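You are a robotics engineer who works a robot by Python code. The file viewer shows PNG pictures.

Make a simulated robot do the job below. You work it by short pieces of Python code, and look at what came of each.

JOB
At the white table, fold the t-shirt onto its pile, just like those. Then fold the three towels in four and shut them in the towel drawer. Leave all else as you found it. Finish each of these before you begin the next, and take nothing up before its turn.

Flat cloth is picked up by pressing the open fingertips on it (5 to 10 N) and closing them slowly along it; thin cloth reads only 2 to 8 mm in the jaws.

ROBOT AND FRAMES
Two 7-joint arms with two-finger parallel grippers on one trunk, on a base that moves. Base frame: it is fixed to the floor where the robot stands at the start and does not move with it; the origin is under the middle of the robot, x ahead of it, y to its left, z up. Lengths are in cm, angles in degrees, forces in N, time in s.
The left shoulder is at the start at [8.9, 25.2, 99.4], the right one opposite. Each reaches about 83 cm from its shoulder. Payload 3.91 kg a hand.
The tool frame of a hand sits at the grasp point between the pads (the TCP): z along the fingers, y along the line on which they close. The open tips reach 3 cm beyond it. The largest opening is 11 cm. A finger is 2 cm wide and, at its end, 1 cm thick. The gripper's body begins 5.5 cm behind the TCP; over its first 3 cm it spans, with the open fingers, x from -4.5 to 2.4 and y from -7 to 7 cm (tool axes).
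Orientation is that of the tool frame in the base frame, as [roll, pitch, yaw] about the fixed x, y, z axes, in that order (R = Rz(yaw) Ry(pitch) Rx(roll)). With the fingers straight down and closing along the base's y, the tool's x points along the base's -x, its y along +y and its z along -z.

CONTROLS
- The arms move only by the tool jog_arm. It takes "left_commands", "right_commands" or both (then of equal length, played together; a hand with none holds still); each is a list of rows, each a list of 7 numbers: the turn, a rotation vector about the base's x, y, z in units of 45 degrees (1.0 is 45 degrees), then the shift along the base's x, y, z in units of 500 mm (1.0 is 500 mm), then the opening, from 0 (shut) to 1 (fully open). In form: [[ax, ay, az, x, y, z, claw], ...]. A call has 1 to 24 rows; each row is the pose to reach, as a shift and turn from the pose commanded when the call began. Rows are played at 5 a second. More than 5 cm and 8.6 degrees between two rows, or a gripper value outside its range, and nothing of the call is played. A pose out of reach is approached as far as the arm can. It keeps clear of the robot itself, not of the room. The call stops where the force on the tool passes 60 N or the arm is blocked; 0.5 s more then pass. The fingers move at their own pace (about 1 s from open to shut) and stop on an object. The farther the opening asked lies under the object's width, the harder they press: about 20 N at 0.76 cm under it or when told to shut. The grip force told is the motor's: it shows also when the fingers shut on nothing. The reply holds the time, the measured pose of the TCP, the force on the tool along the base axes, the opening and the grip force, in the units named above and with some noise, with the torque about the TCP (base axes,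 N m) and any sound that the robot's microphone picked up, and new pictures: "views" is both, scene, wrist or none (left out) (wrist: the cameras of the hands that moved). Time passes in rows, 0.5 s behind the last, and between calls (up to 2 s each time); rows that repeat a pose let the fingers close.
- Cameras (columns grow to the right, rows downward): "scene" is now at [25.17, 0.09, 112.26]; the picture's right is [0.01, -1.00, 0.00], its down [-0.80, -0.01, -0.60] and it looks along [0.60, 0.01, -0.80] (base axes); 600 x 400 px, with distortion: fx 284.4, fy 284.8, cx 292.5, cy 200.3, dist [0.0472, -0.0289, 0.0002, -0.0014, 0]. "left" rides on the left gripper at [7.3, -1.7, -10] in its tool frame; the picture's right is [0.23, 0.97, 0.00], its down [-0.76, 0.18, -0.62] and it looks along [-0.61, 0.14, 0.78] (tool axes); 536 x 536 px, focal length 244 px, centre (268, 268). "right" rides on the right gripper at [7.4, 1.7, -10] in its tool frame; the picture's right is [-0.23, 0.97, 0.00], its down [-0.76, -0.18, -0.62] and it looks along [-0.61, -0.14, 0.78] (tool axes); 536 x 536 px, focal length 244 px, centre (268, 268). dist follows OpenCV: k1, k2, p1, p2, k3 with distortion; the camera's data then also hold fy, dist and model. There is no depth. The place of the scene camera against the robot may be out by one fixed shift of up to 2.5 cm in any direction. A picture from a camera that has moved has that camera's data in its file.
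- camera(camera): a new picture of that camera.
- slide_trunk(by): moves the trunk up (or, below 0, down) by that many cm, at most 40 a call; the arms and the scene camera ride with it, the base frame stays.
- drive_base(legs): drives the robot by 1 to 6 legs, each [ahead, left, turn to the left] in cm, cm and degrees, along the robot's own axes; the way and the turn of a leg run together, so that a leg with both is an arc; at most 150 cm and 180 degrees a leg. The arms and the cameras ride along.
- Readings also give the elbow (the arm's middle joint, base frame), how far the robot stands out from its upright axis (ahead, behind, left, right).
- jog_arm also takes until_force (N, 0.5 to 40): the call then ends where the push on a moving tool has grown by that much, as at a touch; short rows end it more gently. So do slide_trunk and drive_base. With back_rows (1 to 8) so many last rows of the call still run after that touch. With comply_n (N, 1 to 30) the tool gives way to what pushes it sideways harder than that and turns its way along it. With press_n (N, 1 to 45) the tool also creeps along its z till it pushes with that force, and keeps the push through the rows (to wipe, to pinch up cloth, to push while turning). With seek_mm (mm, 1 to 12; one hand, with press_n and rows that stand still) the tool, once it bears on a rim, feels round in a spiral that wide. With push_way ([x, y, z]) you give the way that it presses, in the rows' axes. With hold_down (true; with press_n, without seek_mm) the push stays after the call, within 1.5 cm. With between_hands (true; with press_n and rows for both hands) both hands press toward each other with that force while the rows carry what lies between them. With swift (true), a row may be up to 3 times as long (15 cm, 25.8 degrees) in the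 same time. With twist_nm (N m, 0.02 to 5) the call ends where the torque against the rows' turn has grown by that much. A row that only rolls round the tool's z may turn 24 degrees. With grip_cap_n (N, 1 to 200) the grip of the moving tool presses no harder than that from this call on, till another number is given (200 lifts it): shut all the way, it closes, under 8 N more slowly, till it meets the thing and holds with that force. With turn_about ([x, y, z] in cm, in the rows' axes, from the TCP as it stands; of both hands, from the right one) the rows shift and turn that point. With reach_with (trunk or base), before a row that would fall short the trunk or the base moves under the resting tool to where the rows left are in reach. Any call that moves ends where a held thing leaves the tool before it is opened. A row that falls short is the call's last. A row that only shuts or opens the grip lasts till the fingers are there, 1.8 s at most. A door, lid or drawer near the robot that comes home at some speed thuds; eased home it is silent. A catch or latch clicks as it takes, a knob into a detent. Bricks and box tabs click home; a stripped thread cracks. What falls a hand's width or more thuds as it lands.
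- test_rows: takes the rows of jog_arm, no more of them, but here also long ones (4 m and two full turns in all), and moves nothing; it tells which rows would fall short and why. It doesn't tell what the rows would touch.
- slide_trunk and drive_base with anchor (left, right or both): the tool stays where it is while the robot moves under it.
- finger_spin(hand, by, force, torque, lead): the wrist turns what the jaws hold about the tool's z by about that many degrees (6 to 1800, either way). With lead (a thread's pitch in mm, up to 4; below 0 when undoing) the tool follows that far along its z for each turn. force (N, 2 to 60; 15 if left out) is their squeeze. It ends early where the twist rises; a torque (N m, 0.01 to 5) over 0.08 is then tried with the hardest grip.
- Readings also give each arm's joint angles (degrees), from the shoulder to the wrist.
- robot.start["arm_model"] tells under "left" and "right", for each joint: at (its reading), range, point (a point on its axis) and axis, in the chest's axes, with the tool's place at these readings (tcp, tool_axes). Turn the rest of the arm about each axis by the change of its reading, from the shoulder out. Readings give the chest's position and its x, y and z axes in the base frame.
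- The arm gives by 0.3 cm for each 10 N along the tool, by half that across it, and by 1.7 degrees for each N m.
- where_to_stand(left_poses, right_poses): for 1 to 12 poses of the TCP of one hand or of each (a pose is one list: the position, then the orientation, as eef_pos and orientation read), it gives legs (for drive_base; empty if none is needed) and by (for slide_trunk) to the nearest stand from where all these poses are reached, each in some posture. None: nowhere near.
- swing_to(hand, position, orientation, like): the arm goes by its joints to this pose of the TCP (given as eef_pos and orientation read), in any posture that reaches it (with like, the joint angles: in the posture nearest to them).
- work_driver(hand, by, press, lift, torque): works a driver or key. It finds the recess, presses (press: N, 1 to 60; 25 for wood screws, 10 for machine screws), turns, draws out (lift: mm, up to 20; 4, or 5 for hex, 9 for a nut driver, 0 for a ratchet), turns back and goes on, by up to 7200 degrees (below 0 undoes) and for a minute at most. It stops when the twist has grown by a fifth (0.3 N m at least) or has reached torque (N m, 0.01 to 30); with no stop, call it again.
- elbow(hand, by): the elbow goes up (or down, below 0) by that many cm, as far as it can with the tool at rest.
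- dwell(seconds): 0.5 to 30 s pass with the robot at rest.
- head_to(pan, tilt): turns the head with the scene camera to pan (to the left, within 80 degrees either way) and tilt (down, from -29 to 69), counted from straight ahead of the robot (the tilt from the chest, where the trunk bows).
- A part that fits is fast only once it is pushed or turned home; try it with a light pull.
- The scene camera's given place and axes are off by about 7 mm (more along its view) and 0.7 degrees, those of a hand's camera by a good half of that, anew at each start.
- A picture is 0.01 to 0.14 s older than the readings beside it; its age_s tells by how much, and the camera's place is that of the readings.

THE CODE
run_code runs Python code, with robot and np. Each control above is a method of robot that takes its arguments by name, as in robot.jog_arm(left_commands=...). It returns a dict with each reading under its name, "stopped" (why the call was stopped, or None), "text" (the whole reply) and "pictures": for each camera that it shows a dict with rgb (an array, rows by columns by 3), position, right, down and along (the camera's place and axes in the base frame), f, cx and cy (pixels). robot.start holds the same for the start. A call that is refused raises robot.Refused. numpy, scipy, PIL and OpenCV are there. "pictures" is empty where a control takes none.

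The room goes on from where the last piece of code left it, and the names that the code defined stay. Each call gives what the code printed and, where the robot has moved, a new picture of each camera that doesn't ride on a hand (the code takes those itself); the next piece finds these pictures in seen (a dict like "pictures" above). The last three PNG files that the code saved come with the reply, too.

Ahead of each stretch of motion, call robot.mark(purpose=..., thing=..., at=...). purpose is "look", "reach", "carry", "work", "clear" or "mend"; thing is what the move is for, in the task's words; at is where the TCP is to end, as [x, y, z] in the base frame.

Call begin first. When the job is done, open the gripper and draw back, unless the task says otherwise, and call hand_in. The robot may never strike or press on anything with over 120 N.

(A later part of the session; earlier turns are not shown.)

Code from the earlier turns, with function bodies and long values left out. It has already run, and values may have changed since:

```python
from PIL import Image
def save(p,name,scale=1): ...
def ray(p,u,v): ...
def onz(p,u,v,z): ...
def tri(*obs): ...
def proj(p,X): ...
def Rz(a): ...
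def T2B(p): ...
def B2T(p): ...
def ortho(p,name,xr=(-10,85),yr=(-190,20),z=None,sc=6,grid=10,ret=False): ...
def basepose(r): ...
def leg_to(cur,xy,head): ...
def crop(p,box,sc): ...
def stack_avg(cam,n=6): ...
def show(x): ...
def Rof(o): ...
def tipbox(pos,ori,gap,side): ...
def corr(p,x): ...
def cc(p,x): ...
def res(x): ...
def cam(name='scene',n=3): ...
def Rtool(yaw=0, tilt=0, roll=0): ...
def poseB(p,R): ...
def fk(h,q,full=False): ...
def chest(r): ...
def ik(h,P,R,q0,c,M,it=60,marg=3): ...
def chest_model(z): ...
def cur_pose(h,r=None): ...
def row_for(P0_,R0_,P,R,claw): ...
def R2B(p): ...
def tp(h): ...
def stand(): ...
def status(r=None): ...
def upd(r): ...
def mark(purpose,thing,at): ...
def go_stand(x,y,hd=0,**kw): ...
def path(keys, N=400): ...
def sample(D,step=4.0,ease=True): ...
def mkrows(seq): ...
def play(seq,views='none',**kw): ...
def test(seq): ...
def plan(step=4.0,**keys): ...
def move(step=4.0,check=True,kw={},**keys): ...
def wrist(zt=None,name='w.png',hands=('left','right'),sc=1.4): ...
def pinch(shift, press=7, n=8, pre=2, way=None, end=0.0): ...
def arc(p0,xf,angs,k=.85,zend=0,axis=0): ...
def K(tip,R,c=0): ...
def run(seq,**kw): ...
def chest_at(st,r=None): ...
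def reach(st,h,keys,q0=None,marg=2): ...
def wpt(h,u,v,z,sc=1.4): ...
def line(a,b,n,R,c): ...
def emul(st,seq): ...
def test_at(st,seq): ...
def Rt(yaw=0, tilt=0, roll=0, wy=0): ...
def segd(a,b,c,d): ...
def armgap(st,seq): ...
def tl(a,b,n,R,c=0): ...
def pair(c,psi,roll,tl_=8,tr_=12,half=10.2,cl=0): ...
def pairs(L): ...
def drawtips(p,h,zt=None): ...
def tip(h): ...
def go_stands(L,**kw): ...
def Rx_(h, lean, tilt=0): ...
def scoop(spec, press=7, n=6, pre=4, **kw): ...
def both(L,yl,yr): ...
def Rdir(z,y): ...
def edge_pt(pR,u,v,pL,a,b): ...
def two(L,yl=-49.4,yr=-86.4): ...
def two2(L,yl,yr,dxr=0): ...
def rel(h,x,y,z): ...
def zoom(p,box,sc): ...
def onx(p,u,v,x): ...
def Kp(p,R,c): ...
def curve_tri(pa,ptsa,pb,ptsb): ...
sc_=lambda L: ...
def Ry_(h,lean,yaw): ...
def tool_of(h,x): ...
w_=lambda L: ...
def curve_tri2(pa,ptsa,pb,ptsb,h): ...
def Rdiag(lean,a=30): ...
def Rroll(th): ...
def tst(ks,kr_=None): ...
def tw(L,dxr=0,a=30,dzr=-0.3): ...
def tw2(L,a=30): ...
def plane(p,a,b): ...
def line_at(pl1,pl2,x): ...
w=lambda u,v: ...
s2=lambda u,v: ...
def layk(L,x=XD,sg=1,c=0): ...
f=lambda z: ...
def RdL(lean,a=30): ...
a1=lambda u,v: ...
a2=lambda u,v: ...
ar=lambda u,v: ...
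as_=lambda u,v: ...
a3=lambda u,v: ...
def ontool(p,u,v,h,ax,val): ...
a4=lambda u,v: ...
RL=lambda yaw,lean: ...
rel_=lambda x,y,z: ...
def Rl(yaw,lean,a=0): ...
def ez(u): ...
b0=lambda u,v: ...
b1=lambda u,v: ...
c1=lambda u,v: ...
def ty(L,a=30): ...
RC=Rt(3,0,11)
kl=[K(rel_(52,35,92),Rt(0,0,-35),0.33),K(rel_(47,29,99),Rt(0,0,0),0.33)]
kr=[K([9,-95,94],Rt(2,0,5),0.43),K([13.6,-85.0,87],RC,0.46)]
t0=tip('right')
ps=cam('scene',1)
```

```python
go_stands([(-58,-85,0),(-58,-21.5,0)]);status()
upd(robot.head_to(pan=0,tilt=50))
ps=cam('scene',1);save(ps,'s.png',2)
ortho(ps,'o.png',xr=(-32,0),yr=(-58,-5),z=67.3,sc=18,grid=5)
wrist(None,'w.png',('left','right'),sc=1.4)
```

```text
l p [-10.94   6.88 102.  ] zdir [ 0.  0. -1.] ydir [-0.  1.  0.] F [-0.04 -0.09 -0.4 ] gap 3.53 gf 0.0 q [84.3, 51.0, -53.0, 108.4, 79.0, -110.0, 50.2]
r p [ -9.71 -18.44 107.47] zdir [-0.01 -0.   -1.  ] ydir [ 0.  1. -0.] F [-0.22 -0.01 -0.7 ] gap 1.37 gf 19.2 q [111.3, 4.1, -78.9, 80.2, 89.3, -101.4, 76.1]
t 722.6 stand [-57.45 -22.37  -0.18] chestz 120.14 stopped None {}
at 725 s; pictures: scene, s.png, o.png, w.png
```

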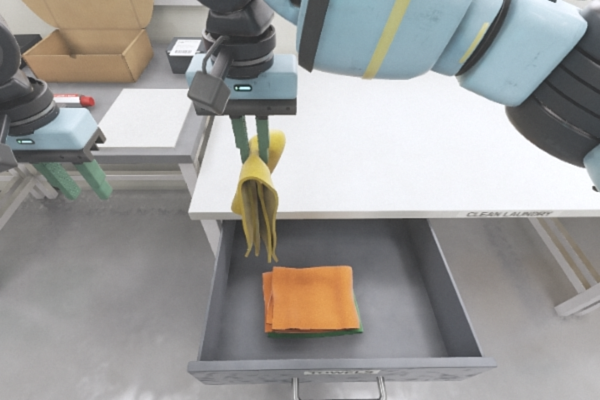

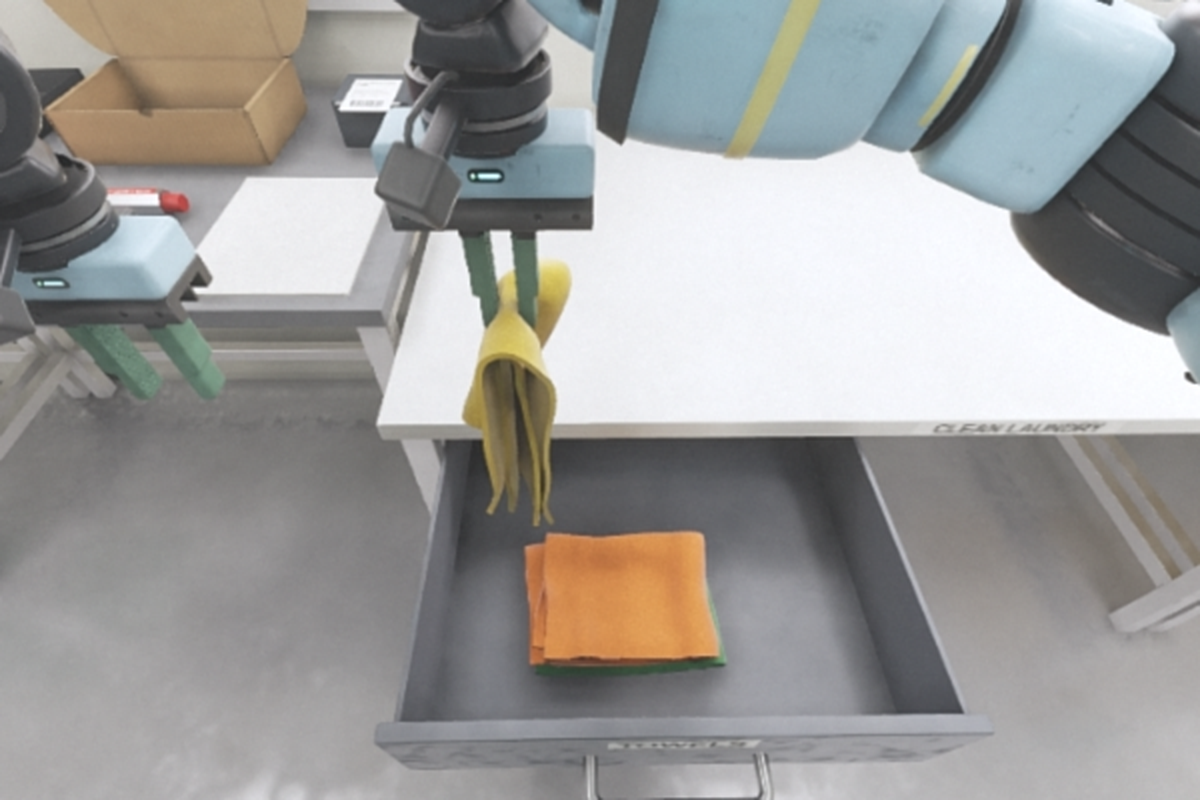

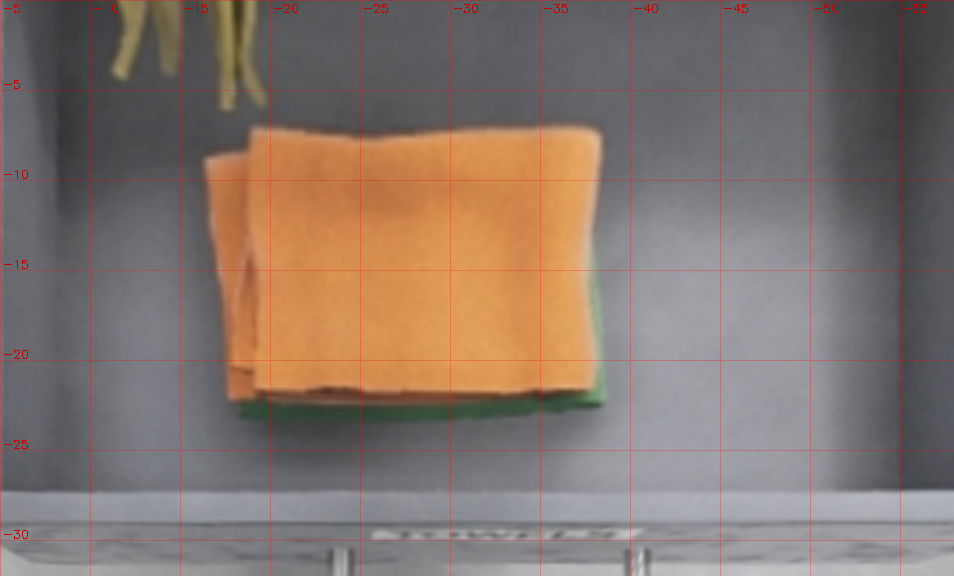

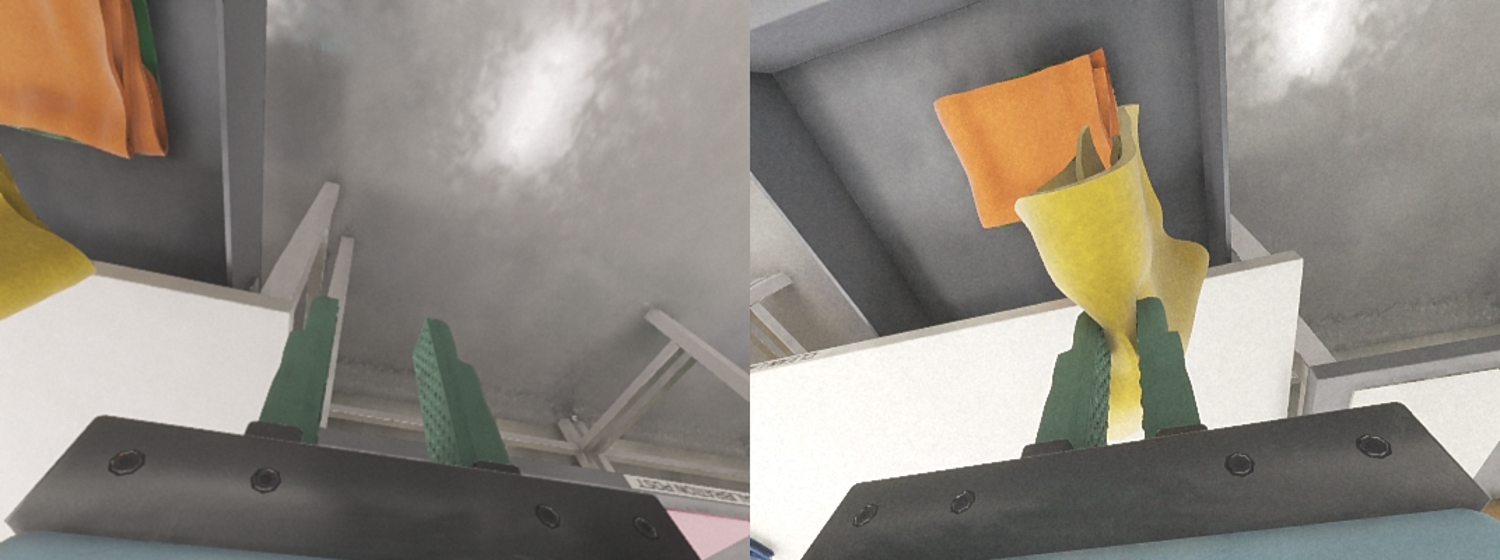

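```python
for pt in [(550,522),(536,525),(512,510),(490,513)]: print(np.round(onx(ps,pt[0]/2,pt[1]/2,-15.9),1))
XD=-14.6
r=move(3.2,right=[K([-13,-16.5,97],Rt(0,0,0),0),K([XD,-15.5,89],Rt(0,0,0),0)]);status()
ps=cam('scene',1);pl=cam('left',1);pr=cam('right',1)
Image.fromarray(zoom(ps,(190,180,400,380),5)).save('s.png')
Image.fromarray(np.hstack([pl['rgb'][:400],pr['rgb'][:400]])).resize((1500,560),Image.BICUBIC).save('w.png')
```

```text
[-15.9 -20.5  86.5]
[-15.9 -19.2  85.9]
[-15.9 -17.4  88.7]
[-15.9 -15.4  88.2]
7 rows; every row is in reach
>> ["right joints allow a turn about the tool's z of: [90.0, -250.0]"]
l p [-10.93   6.81 102.  ] zdir [ 0.  0. -1.] ydir [-0.  1.  0.] F [ 0.28 -0.35 -0.2 ] gap 3.53 gf 0.0 q [84.2, 51.0, -53.1, 108.3, 78.9, -109.9, 50.2]
r p [-14.62 -15.48  91.95] zdir [ 0. -0. -1.] ydir [-0.  1. -0.] F [-0.53 -0.2  -0.6 ] gap 1.37 gf 19.4 q [97.4, 2.0, -89.6, 86.2, 77.1, -89.1, 84.0]
t 727.1 stand [-57.45 -22.39  -0.18] chestz 120.19 stopped None {}
at 728 s; pictures: scene, s.png, w.png
```

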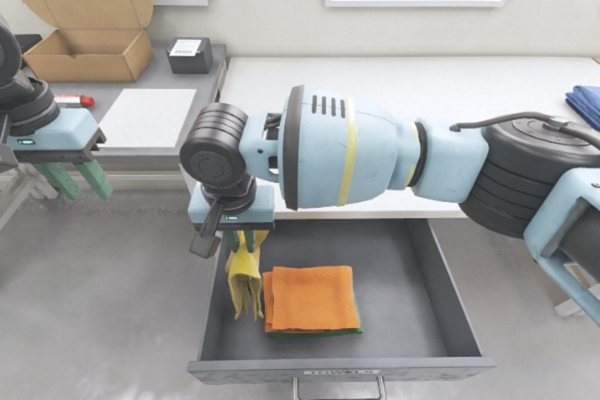

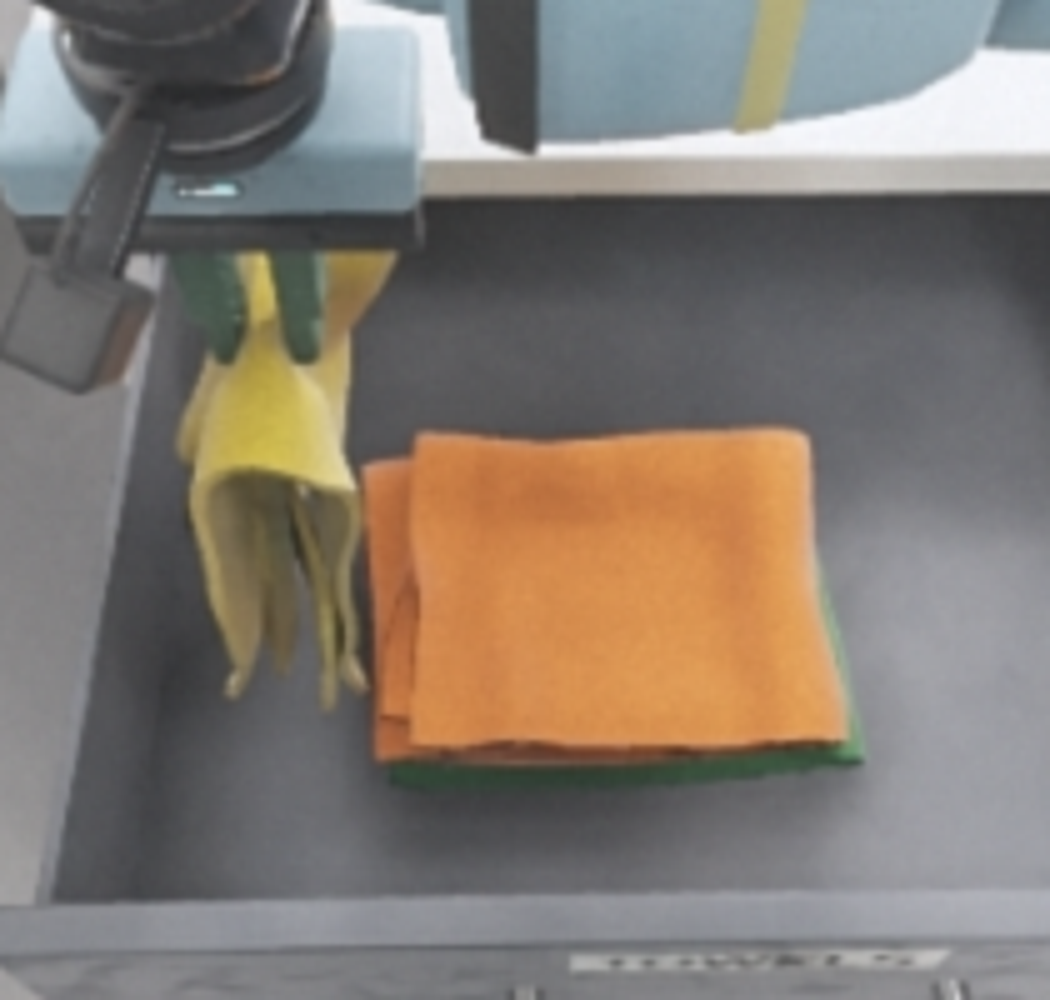

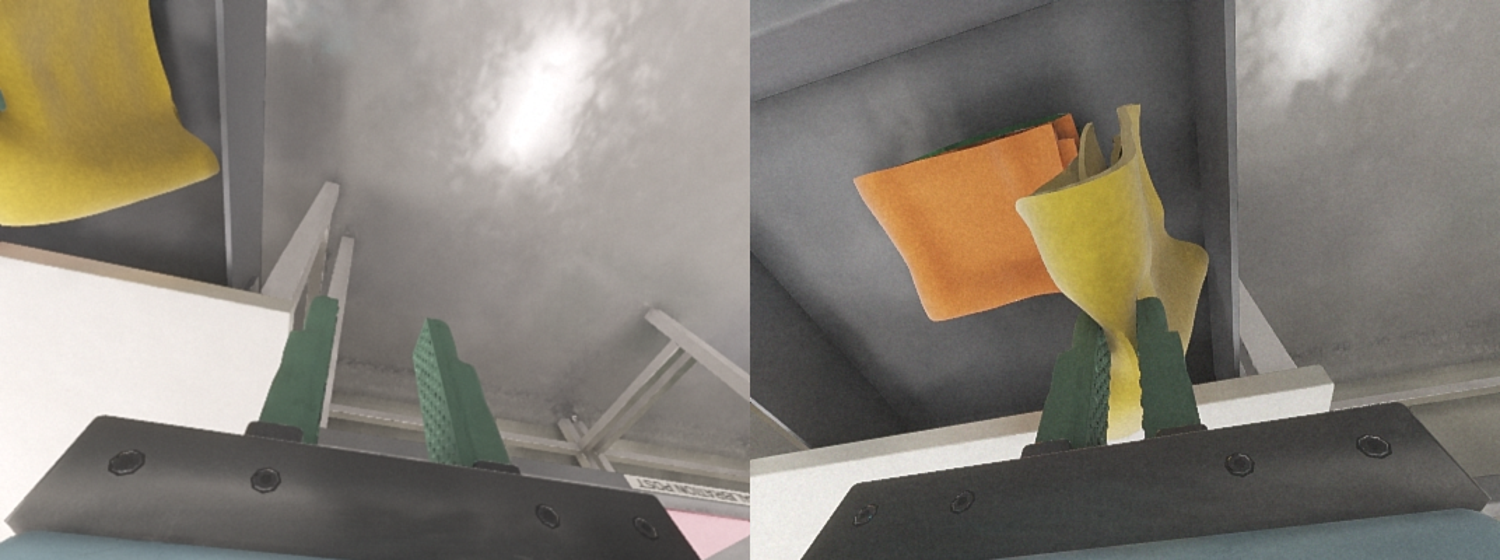

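```python
sz=lambda u,v:(190+u/5-.5,180+v/5-.5)
Image.fromarray(zoom(pr,(200,50,310,160),9)).save('w.png')
for a,b in [((328,708),(1088,122)),((365,690),(1080,128)),((232,696),(1138,104))]:
    X,e=tri((ps,*sz(*a)),(pr,(b[0]-750)/1.4,b[1]/1.4));print(np.round(B2T(X),1),np.round(e,2))
X,e=tri((ps,*sz(413,742)),(pr,(1051-750)/1.4,124/1.4));print('orange corner',np.round(B2T(X),1),np.round(e,2))
X,e=tri((ps,*sz(180,450)),(pl,219/1.4,170/1.4));print('far corner',np.round(B2T(X),1),np.round(e,2))
```

```text
[-21.7 -16.   72.4] [0.14 0.14]
[-21.2 -17.1  72.2] [0.59 0.59]
[-21.9 -12.5  74.6] [0.17 0.17]
orange corner [-22.1 -19.2  69. ] [0.22 0.22]
far corner [-10.2  -8.8  72.7] [0.28 0.28]
at 728 s; pictures: w.png
```

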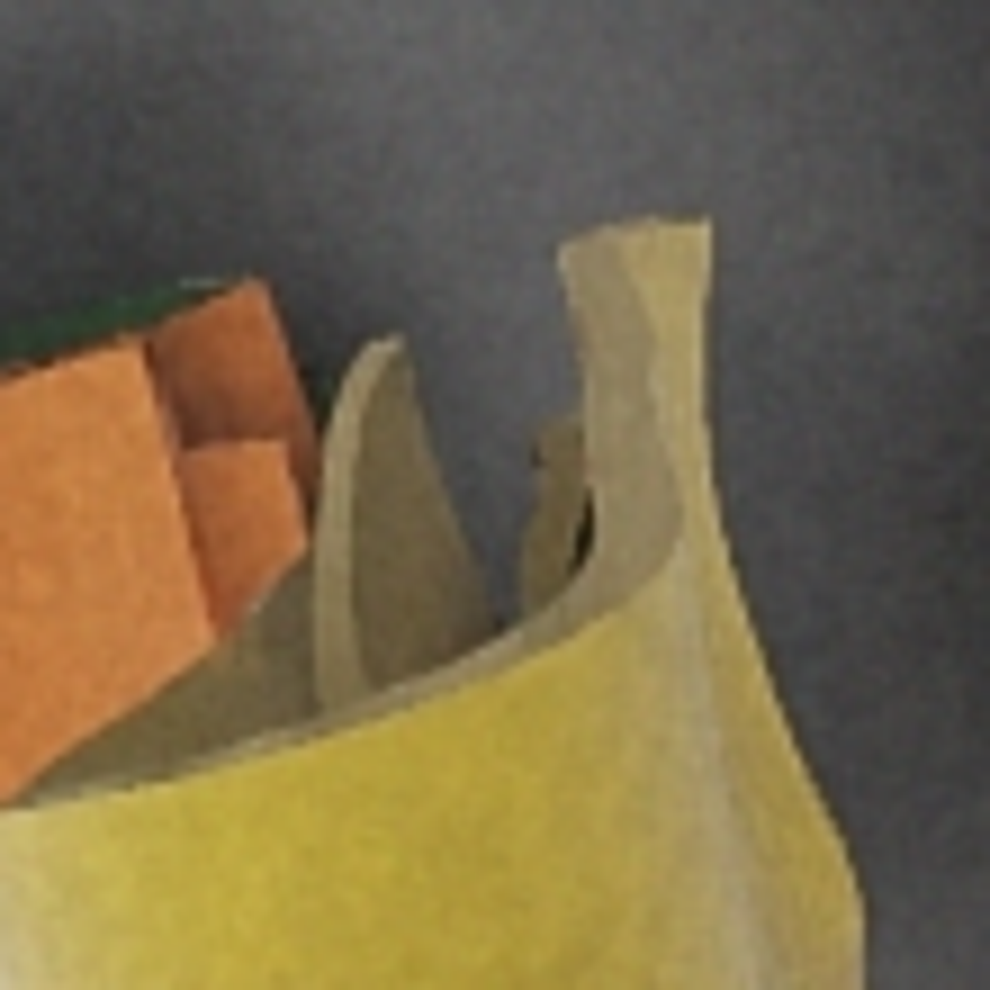

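```python
mark('carry','yellow towel onto the stack in the drawer',[XD,-36.2,70.5])
r=move(2.2,right=layk([(-17.5,87.2,0),(-19.8,85.5,0),(-23.3,84,2),(-26,82.2,5)],XD));status()
ps=cam('scene',2);pl=cam('left',1);pr=cam('right',1)
Image.fromarray(zoom(ps,(190,180,400,380),5)).save('s.png')
Image.fromarray(np.hstack([pl['rgb'][:400],pr['rgb'][:400]])).resize((1500,560),Image.BICUBIC).save('w.png')
```

```text
7 rows; every row is in reach
>> ["right joints allow a turn about the tool's z of: [120.0, -250.0]"]
l p [-10.93   6.81 102.02] zdir [ 0.  0. -1.] ydir [-0.  1.  0.] F [-0.11 -0.5   0.1 ] gap 3.53 gf 0.1 q [84.3, 51.0, -53.0, 108.4, 79.0, -110.0, 50.2]
r p [-14.6  -26.26  85.2 ] zdir [-0.    0.09 -1.  ] ydir [0.   1.   0.09] F [ 0.09 -0.04 -0.3 ] gap 1.37 gf 18.4 q [90.9, 22.0, -92.7, 99.4, 71.7, -78.4, 78.8]
t 730.0 stand [-57.45 -22.39  -0.18] chestz 120.14 stopped None {}
at 730 s; pictures: scene, s.png, w.png
```

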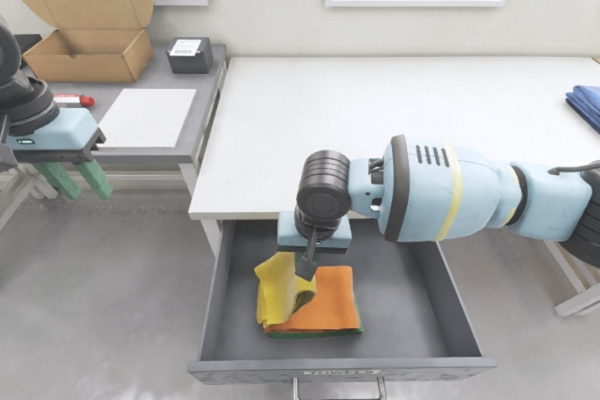

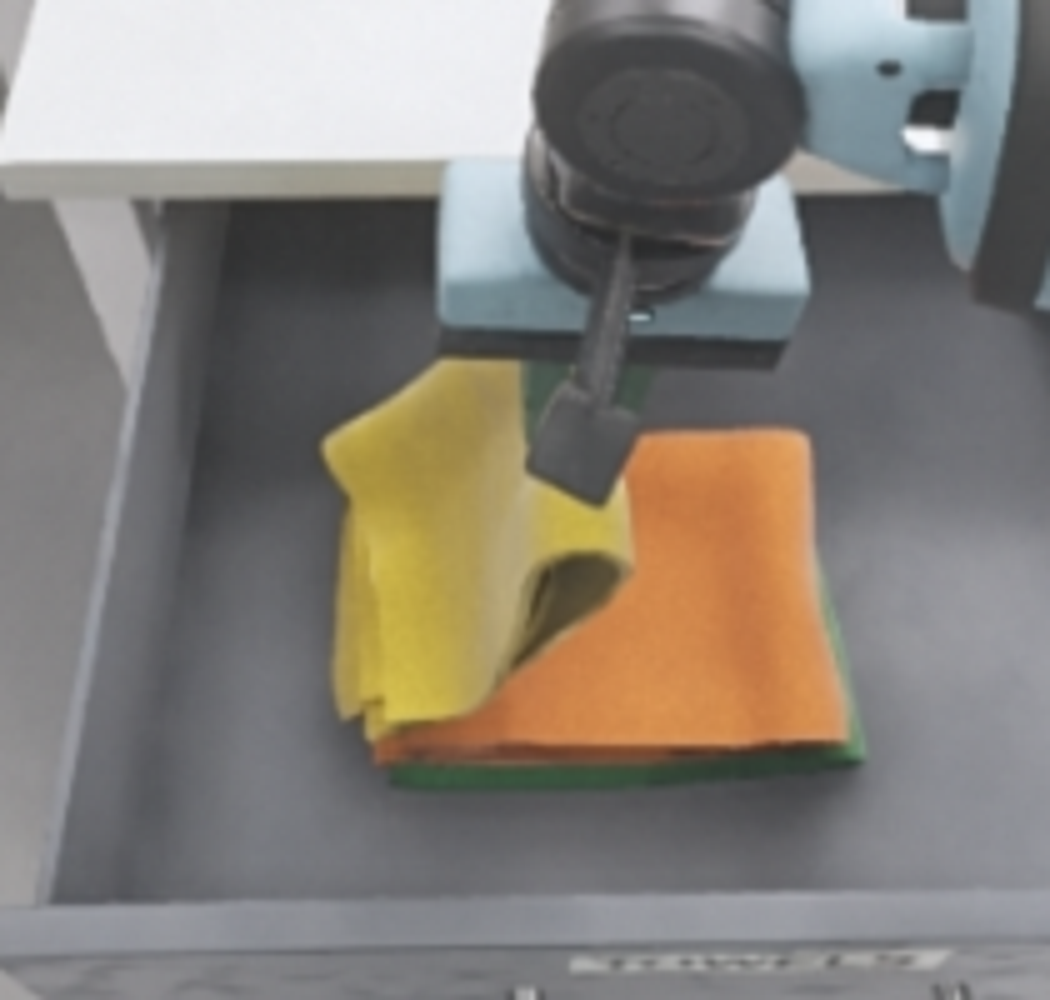

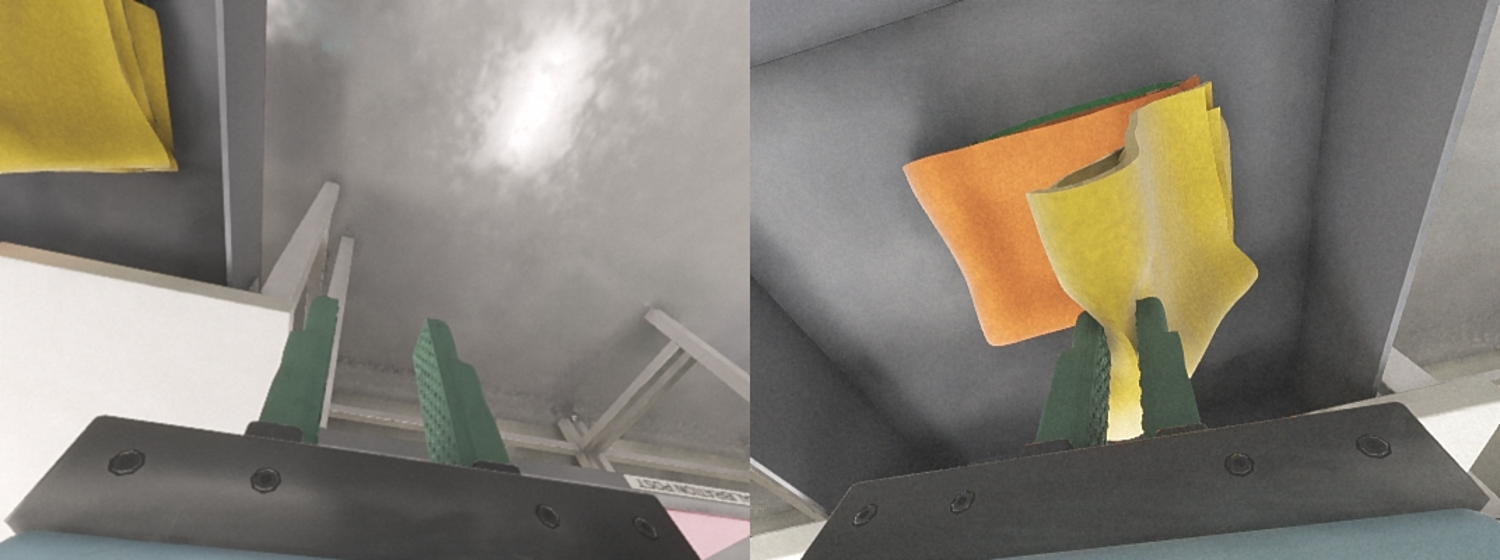

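```python
r=move(2.4,right=layk([(-29.5,78,13),(-32.7,74,25),(-34.8,70.6,36)],XD));status()
ps=cam('scene',2);pl=cam('left',1);pr=cam('right',1)
Image.fromarray(zoom(ps,(190,180,400,380),5)).save('s.png')
Image.fromarray(np.hstack([pl['rgb'][:400],pr['rgb'][:400]])).resize((1500,560),Image.BICUBIC).save('w.png')
```

```text
8 rows; every row is in reach
>> ["right joints allow a turn about the tool's z of: [140.0, -200.0]"]
l p [-10.93   6.81 102.02] zdir [ 0.  0. -1.] ydir [-0.  1.  0.] F [-0.11 -0.5   0.3 ] gap 3.53 gf 0.1 q [84.4, 51.0, -53.0, 108.4, 79.0, -110.1, 50.3]
r p [-14.55 -36.7   73.06] zdir [ 0.    0.59 -0.81] ydir [0.   0.81 0.59] F [0.7  0.34 0.2 ] gap 1.22 gf 16.5 q [68.9, 43.2, -86.1, 90.2, 90.7, -41.2, 32.7]
t 732.4 stand [-57.45 -22.39  -0.18] chestz 120.11 stopped None {}
at 732 s; pictures: scene, s.png, w.png
```

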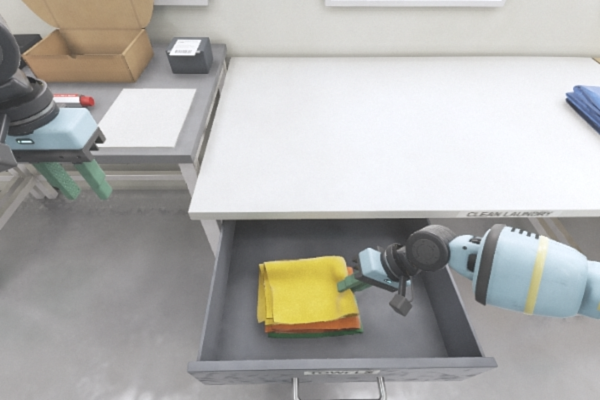

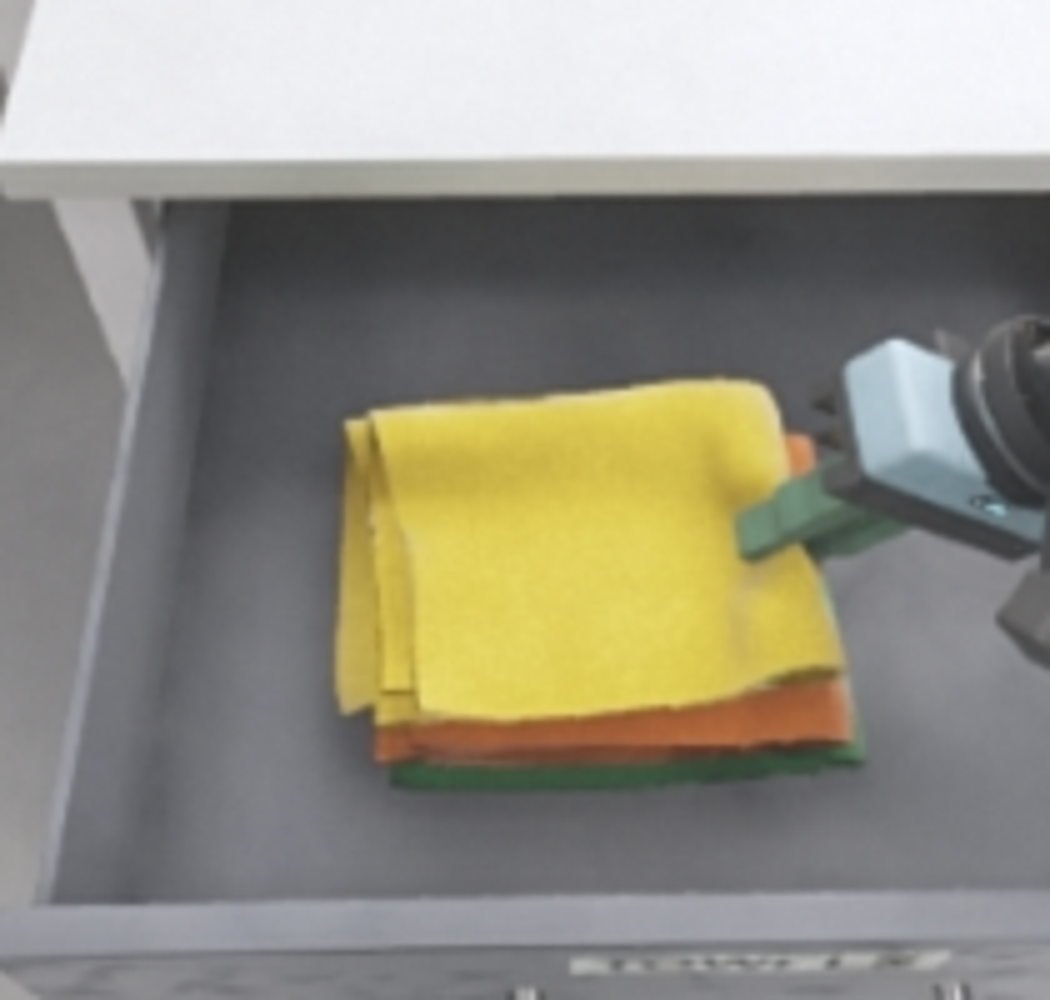

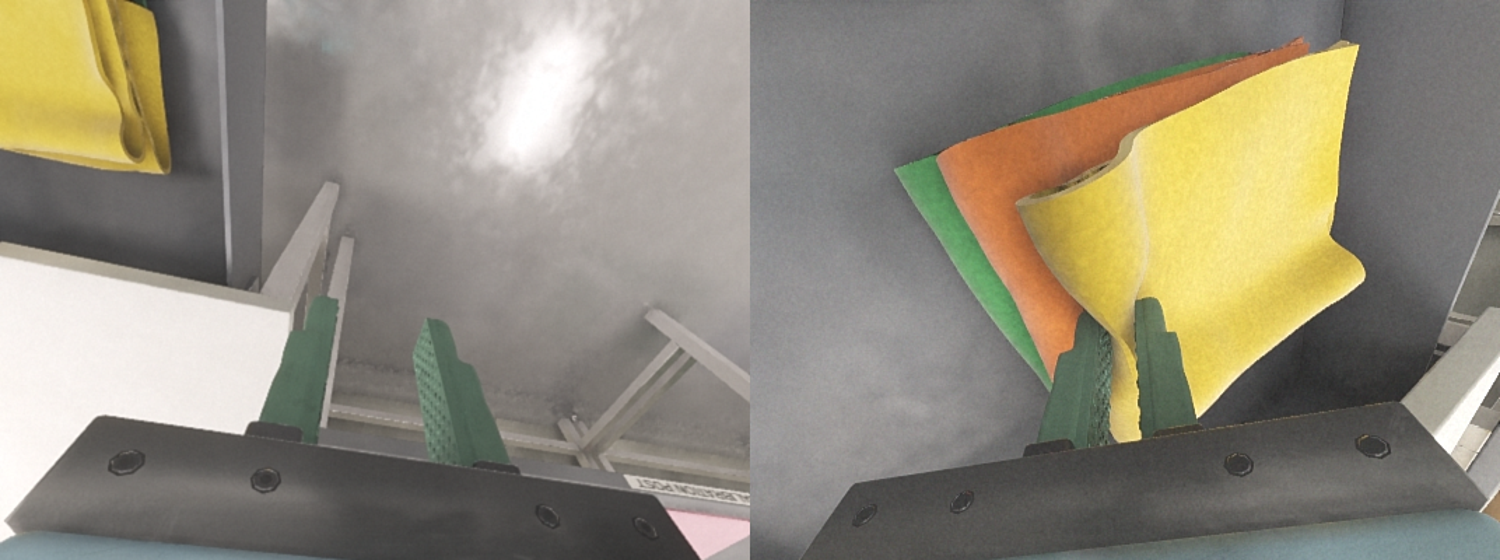

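```python
mark('mend','yellow towel: even its ends',[XD-0.6,-24.5,82])
r=move(2.6,right=layk([(-32,74.3,25),(-28.5,78.3,13),(-24.3,82,4)],XD-0.5));status()
ps=cam('scene',2);pl=cam('left',1);pr=cam('right',1)
Image.fromarray(zoom(ps,(190,180,400,380),5)).save('s.png')
Image.fromarray(np.hstack([pl['rgb'][:400],pr['rgb'][:400]])).resize((1500,560),Image.BICUBIC).save('w.png')
```

```text
8 rows; every row is in reach
>> ["right joints allow a turn about the tool's z of: [120.0, -250.0]"]
l p [-10.92   6.78 102.01] zdir [ 0.  0. -1.] ydir [-0.  1.  0.] F [-0.16 -0.36  0.2 ] gap 3.53 gf 0.2 q [84.1, 51.0, -53.1, 108.3, 78.9, -109.9, 50.2]
r p [-15.13 -24.36  85.  ] zdir [-0.01  0.07 -1.  ] ydir [-0.    1.    0.07] F [-0.04 -0.09 -0.5 ] gap 1.19 gf 16.0 q [90.4, 18.5, -92.9, 97.7, 71.1, -79.7, 80.5]
t 734.4 stand [-57.45 -22.39  -0.18] chestz 120.22 stopped None {}
at 735 s; pictures: scene, s.png, w.png
```

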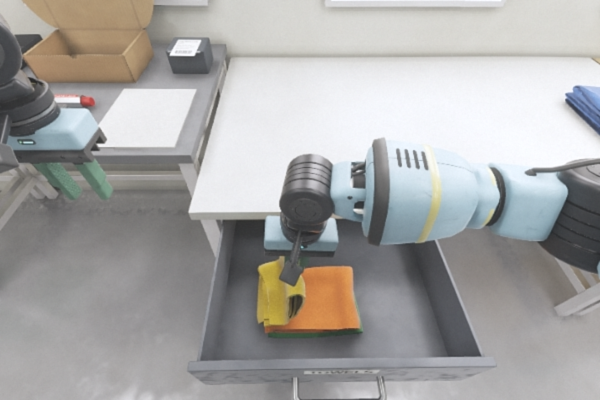

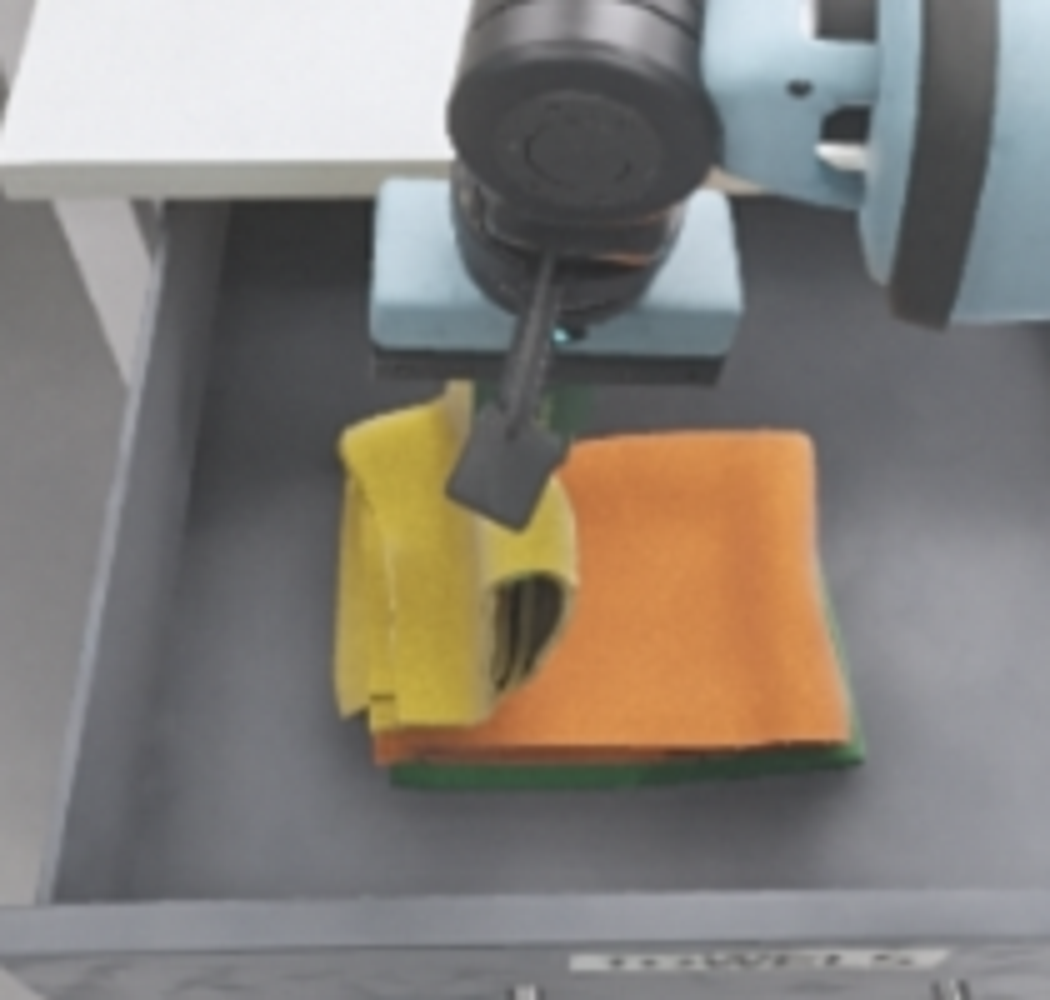

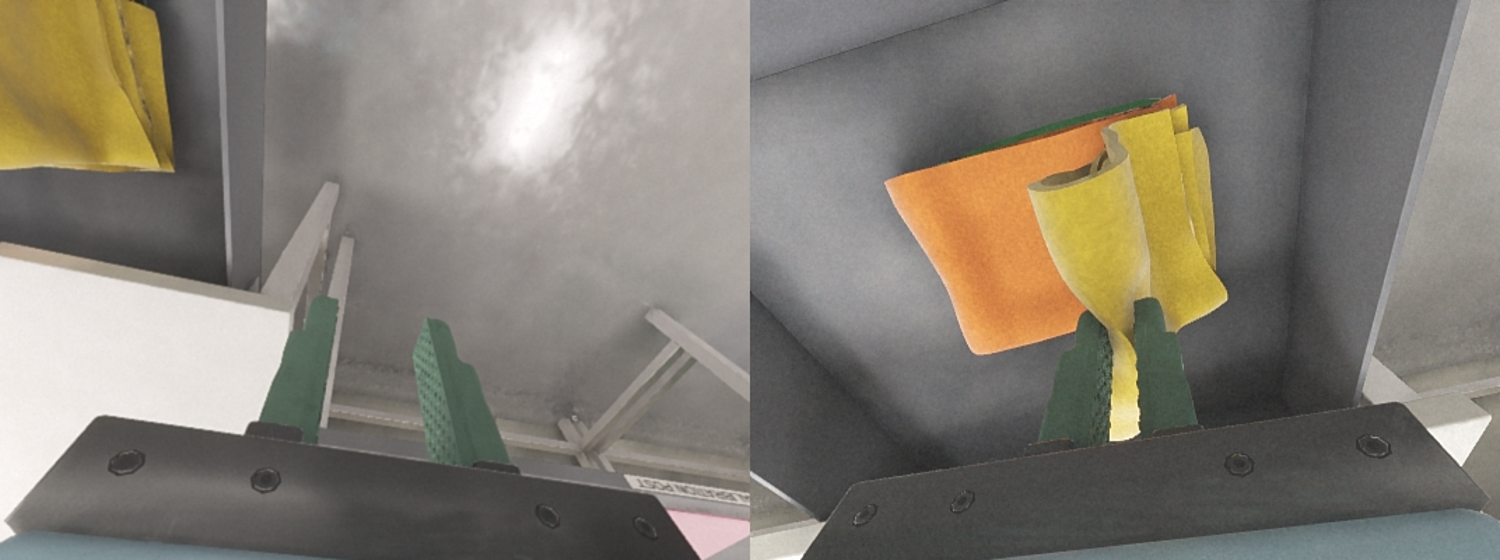

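```python
r=move(2.4,right=layk([(-27.0,78.3,10),(-30.2,74.3,21),(-32.9,71.0,34)],XD-0.9));status()
ps=cam('scene',2);pl=cam('left',1);pr=cam('right',1)
Image.fromarray(zoom(ps,(190,180,400,380),5)).save('s.png')
Image.fromarray(np.hstack([pl['rgb'][:400],pr['rgb'][:400]])).resize((1500,560),Image.BICUBIC).save('w.png')
```

```text
8 rows; every row is in reach
>> ["right joints allow a turn about the tool's z of: [130.0, -210.0]"]
l p [-10.93   6.81 102.02] zdir [ 0.  0. -1.] ydir [-0.  1.  0.] F [ 0.13  0.05 -0.2 ] gap 3.53 gf 0.0 q [84.2, 51.0, -53.0, 108.4, 78.9, -110.0, 50.2]
r p [-15.48 -34.65  73.52] zdir [ 0.    0.56 -0.83] ydir [0.   0.83 0.56] F [ 0.64 -0.29  0.4 ] gap 1.15 gf 15.0 q [70.8, 41.7, -88.8, 93.3, 83.8, -41.1, 42.0]
t 736.7 stand [-57.45 -22.39  -0.18] chestz 120.17 stopped None {}
at 737 s; pictures: scene, s.png, w.png
```

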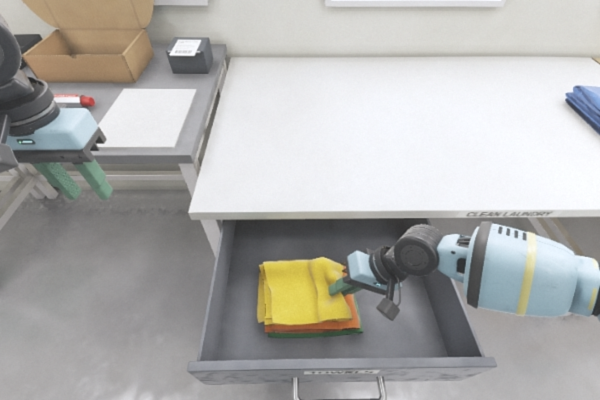

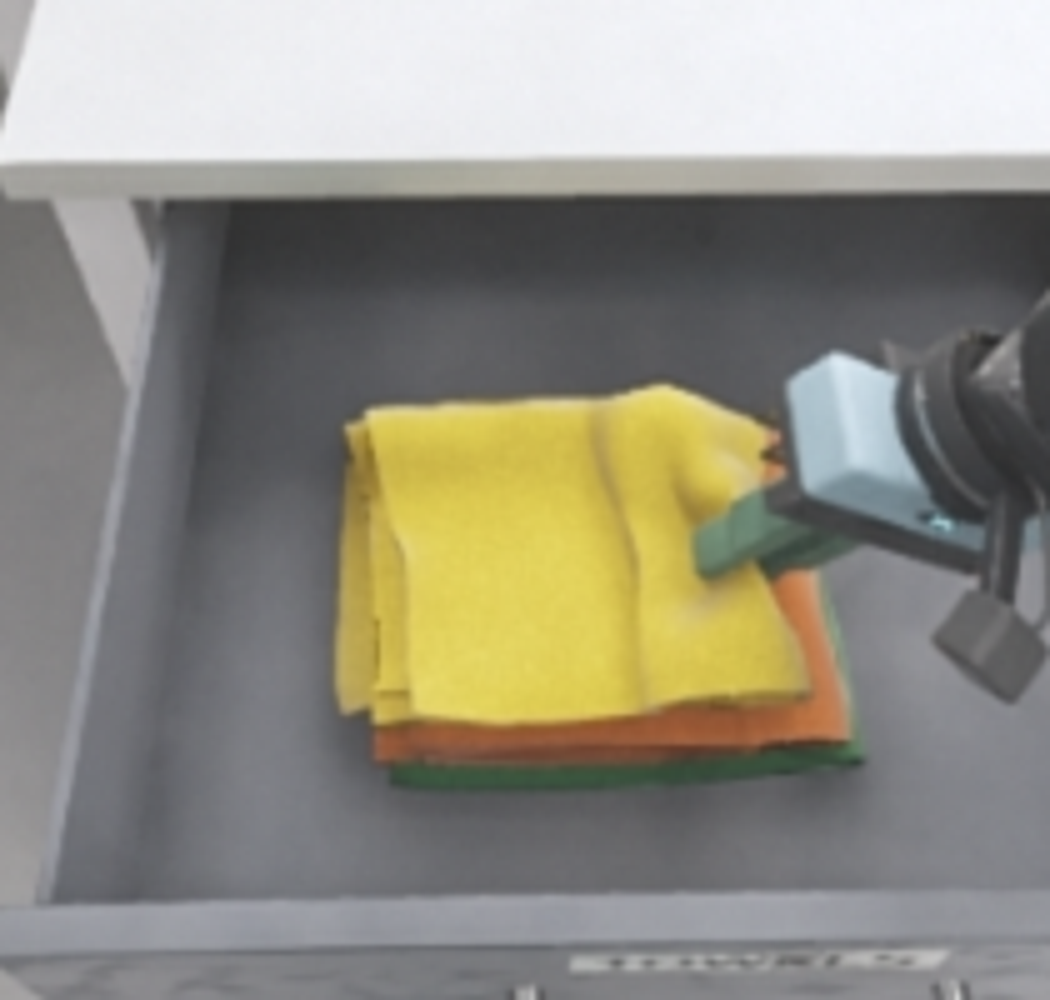

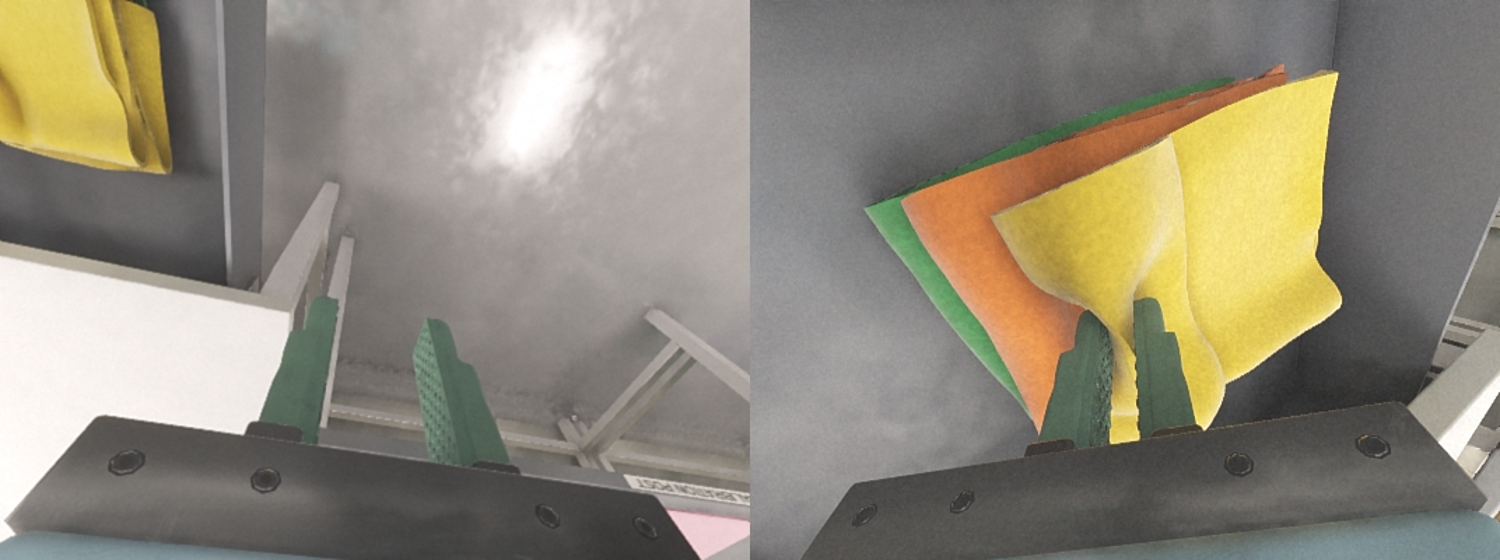

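```python
XE=XD-0.9
r=move(1.5,right=layk([(-34.4,70.7,37)],XE))
mark('clear','yellow towel',[XE,-42,78])
R37=Rt(0,0,37)
r=run({'right':[K([XE,-34.5,71.0],R37,0.25),K([XE,-34.7,71.3],R37,0.36),K([XE,-36.5,71.4],R37,0.36),K([XE,-38.8,71.9],R37,0.36),K([XE,-40.5,73.8],Rt(0,0,33),0.36),K([XE,-41.5,77],Rt(0,0,27),0.36)]});status()
ps=cam('scene',4);pl=cam('left',1);pr=cam('right',1)
ortho(ps,'o.png',xr=(-30,0),yr=(-50,-5),z=68.8,sc=22,grid=5)
Image.fromarray(np.hstack([pl['rgb'][:400],pr['rgb'][:400]])).resize((1500,560),Image.BICUBIC).save('w.png')
```

```text
2 rows; every row is in reach
>> ["right joints allow a turn about the tool's z of: [140.0, -200.0]"]
6 rows; every row is in reach
>> ["right joints allow a turn about the tool's z of: [130.0, -210.0]"]
l p [-10.93   6.81 101.98] zdir [ 0.  0. -1.] ydir [-0.  1.  0.] F [ 0.14 -0.17 -0.3 ] gap 3.53 gf 0.1 q [84.2, 51.0, -53.0, 108.3, 78.9, -110.0, 50.2]
r p [-15.57 -42.95  79.57] zdir [-0.    0.46 -0.89] ydir [0.   0.89 0.46] F [0.49 0.11 0.  ] gap 3.96 gf 0.1 q [77.0, 54.4, -87.5, 103.6, 85.6, -51.0, 42.5]
t 739.3 stand [-57.45 -22.39  -0.18] chestz 120.13 stopped None {}
at 739 s; pictures: scene, o.png, w.png
```

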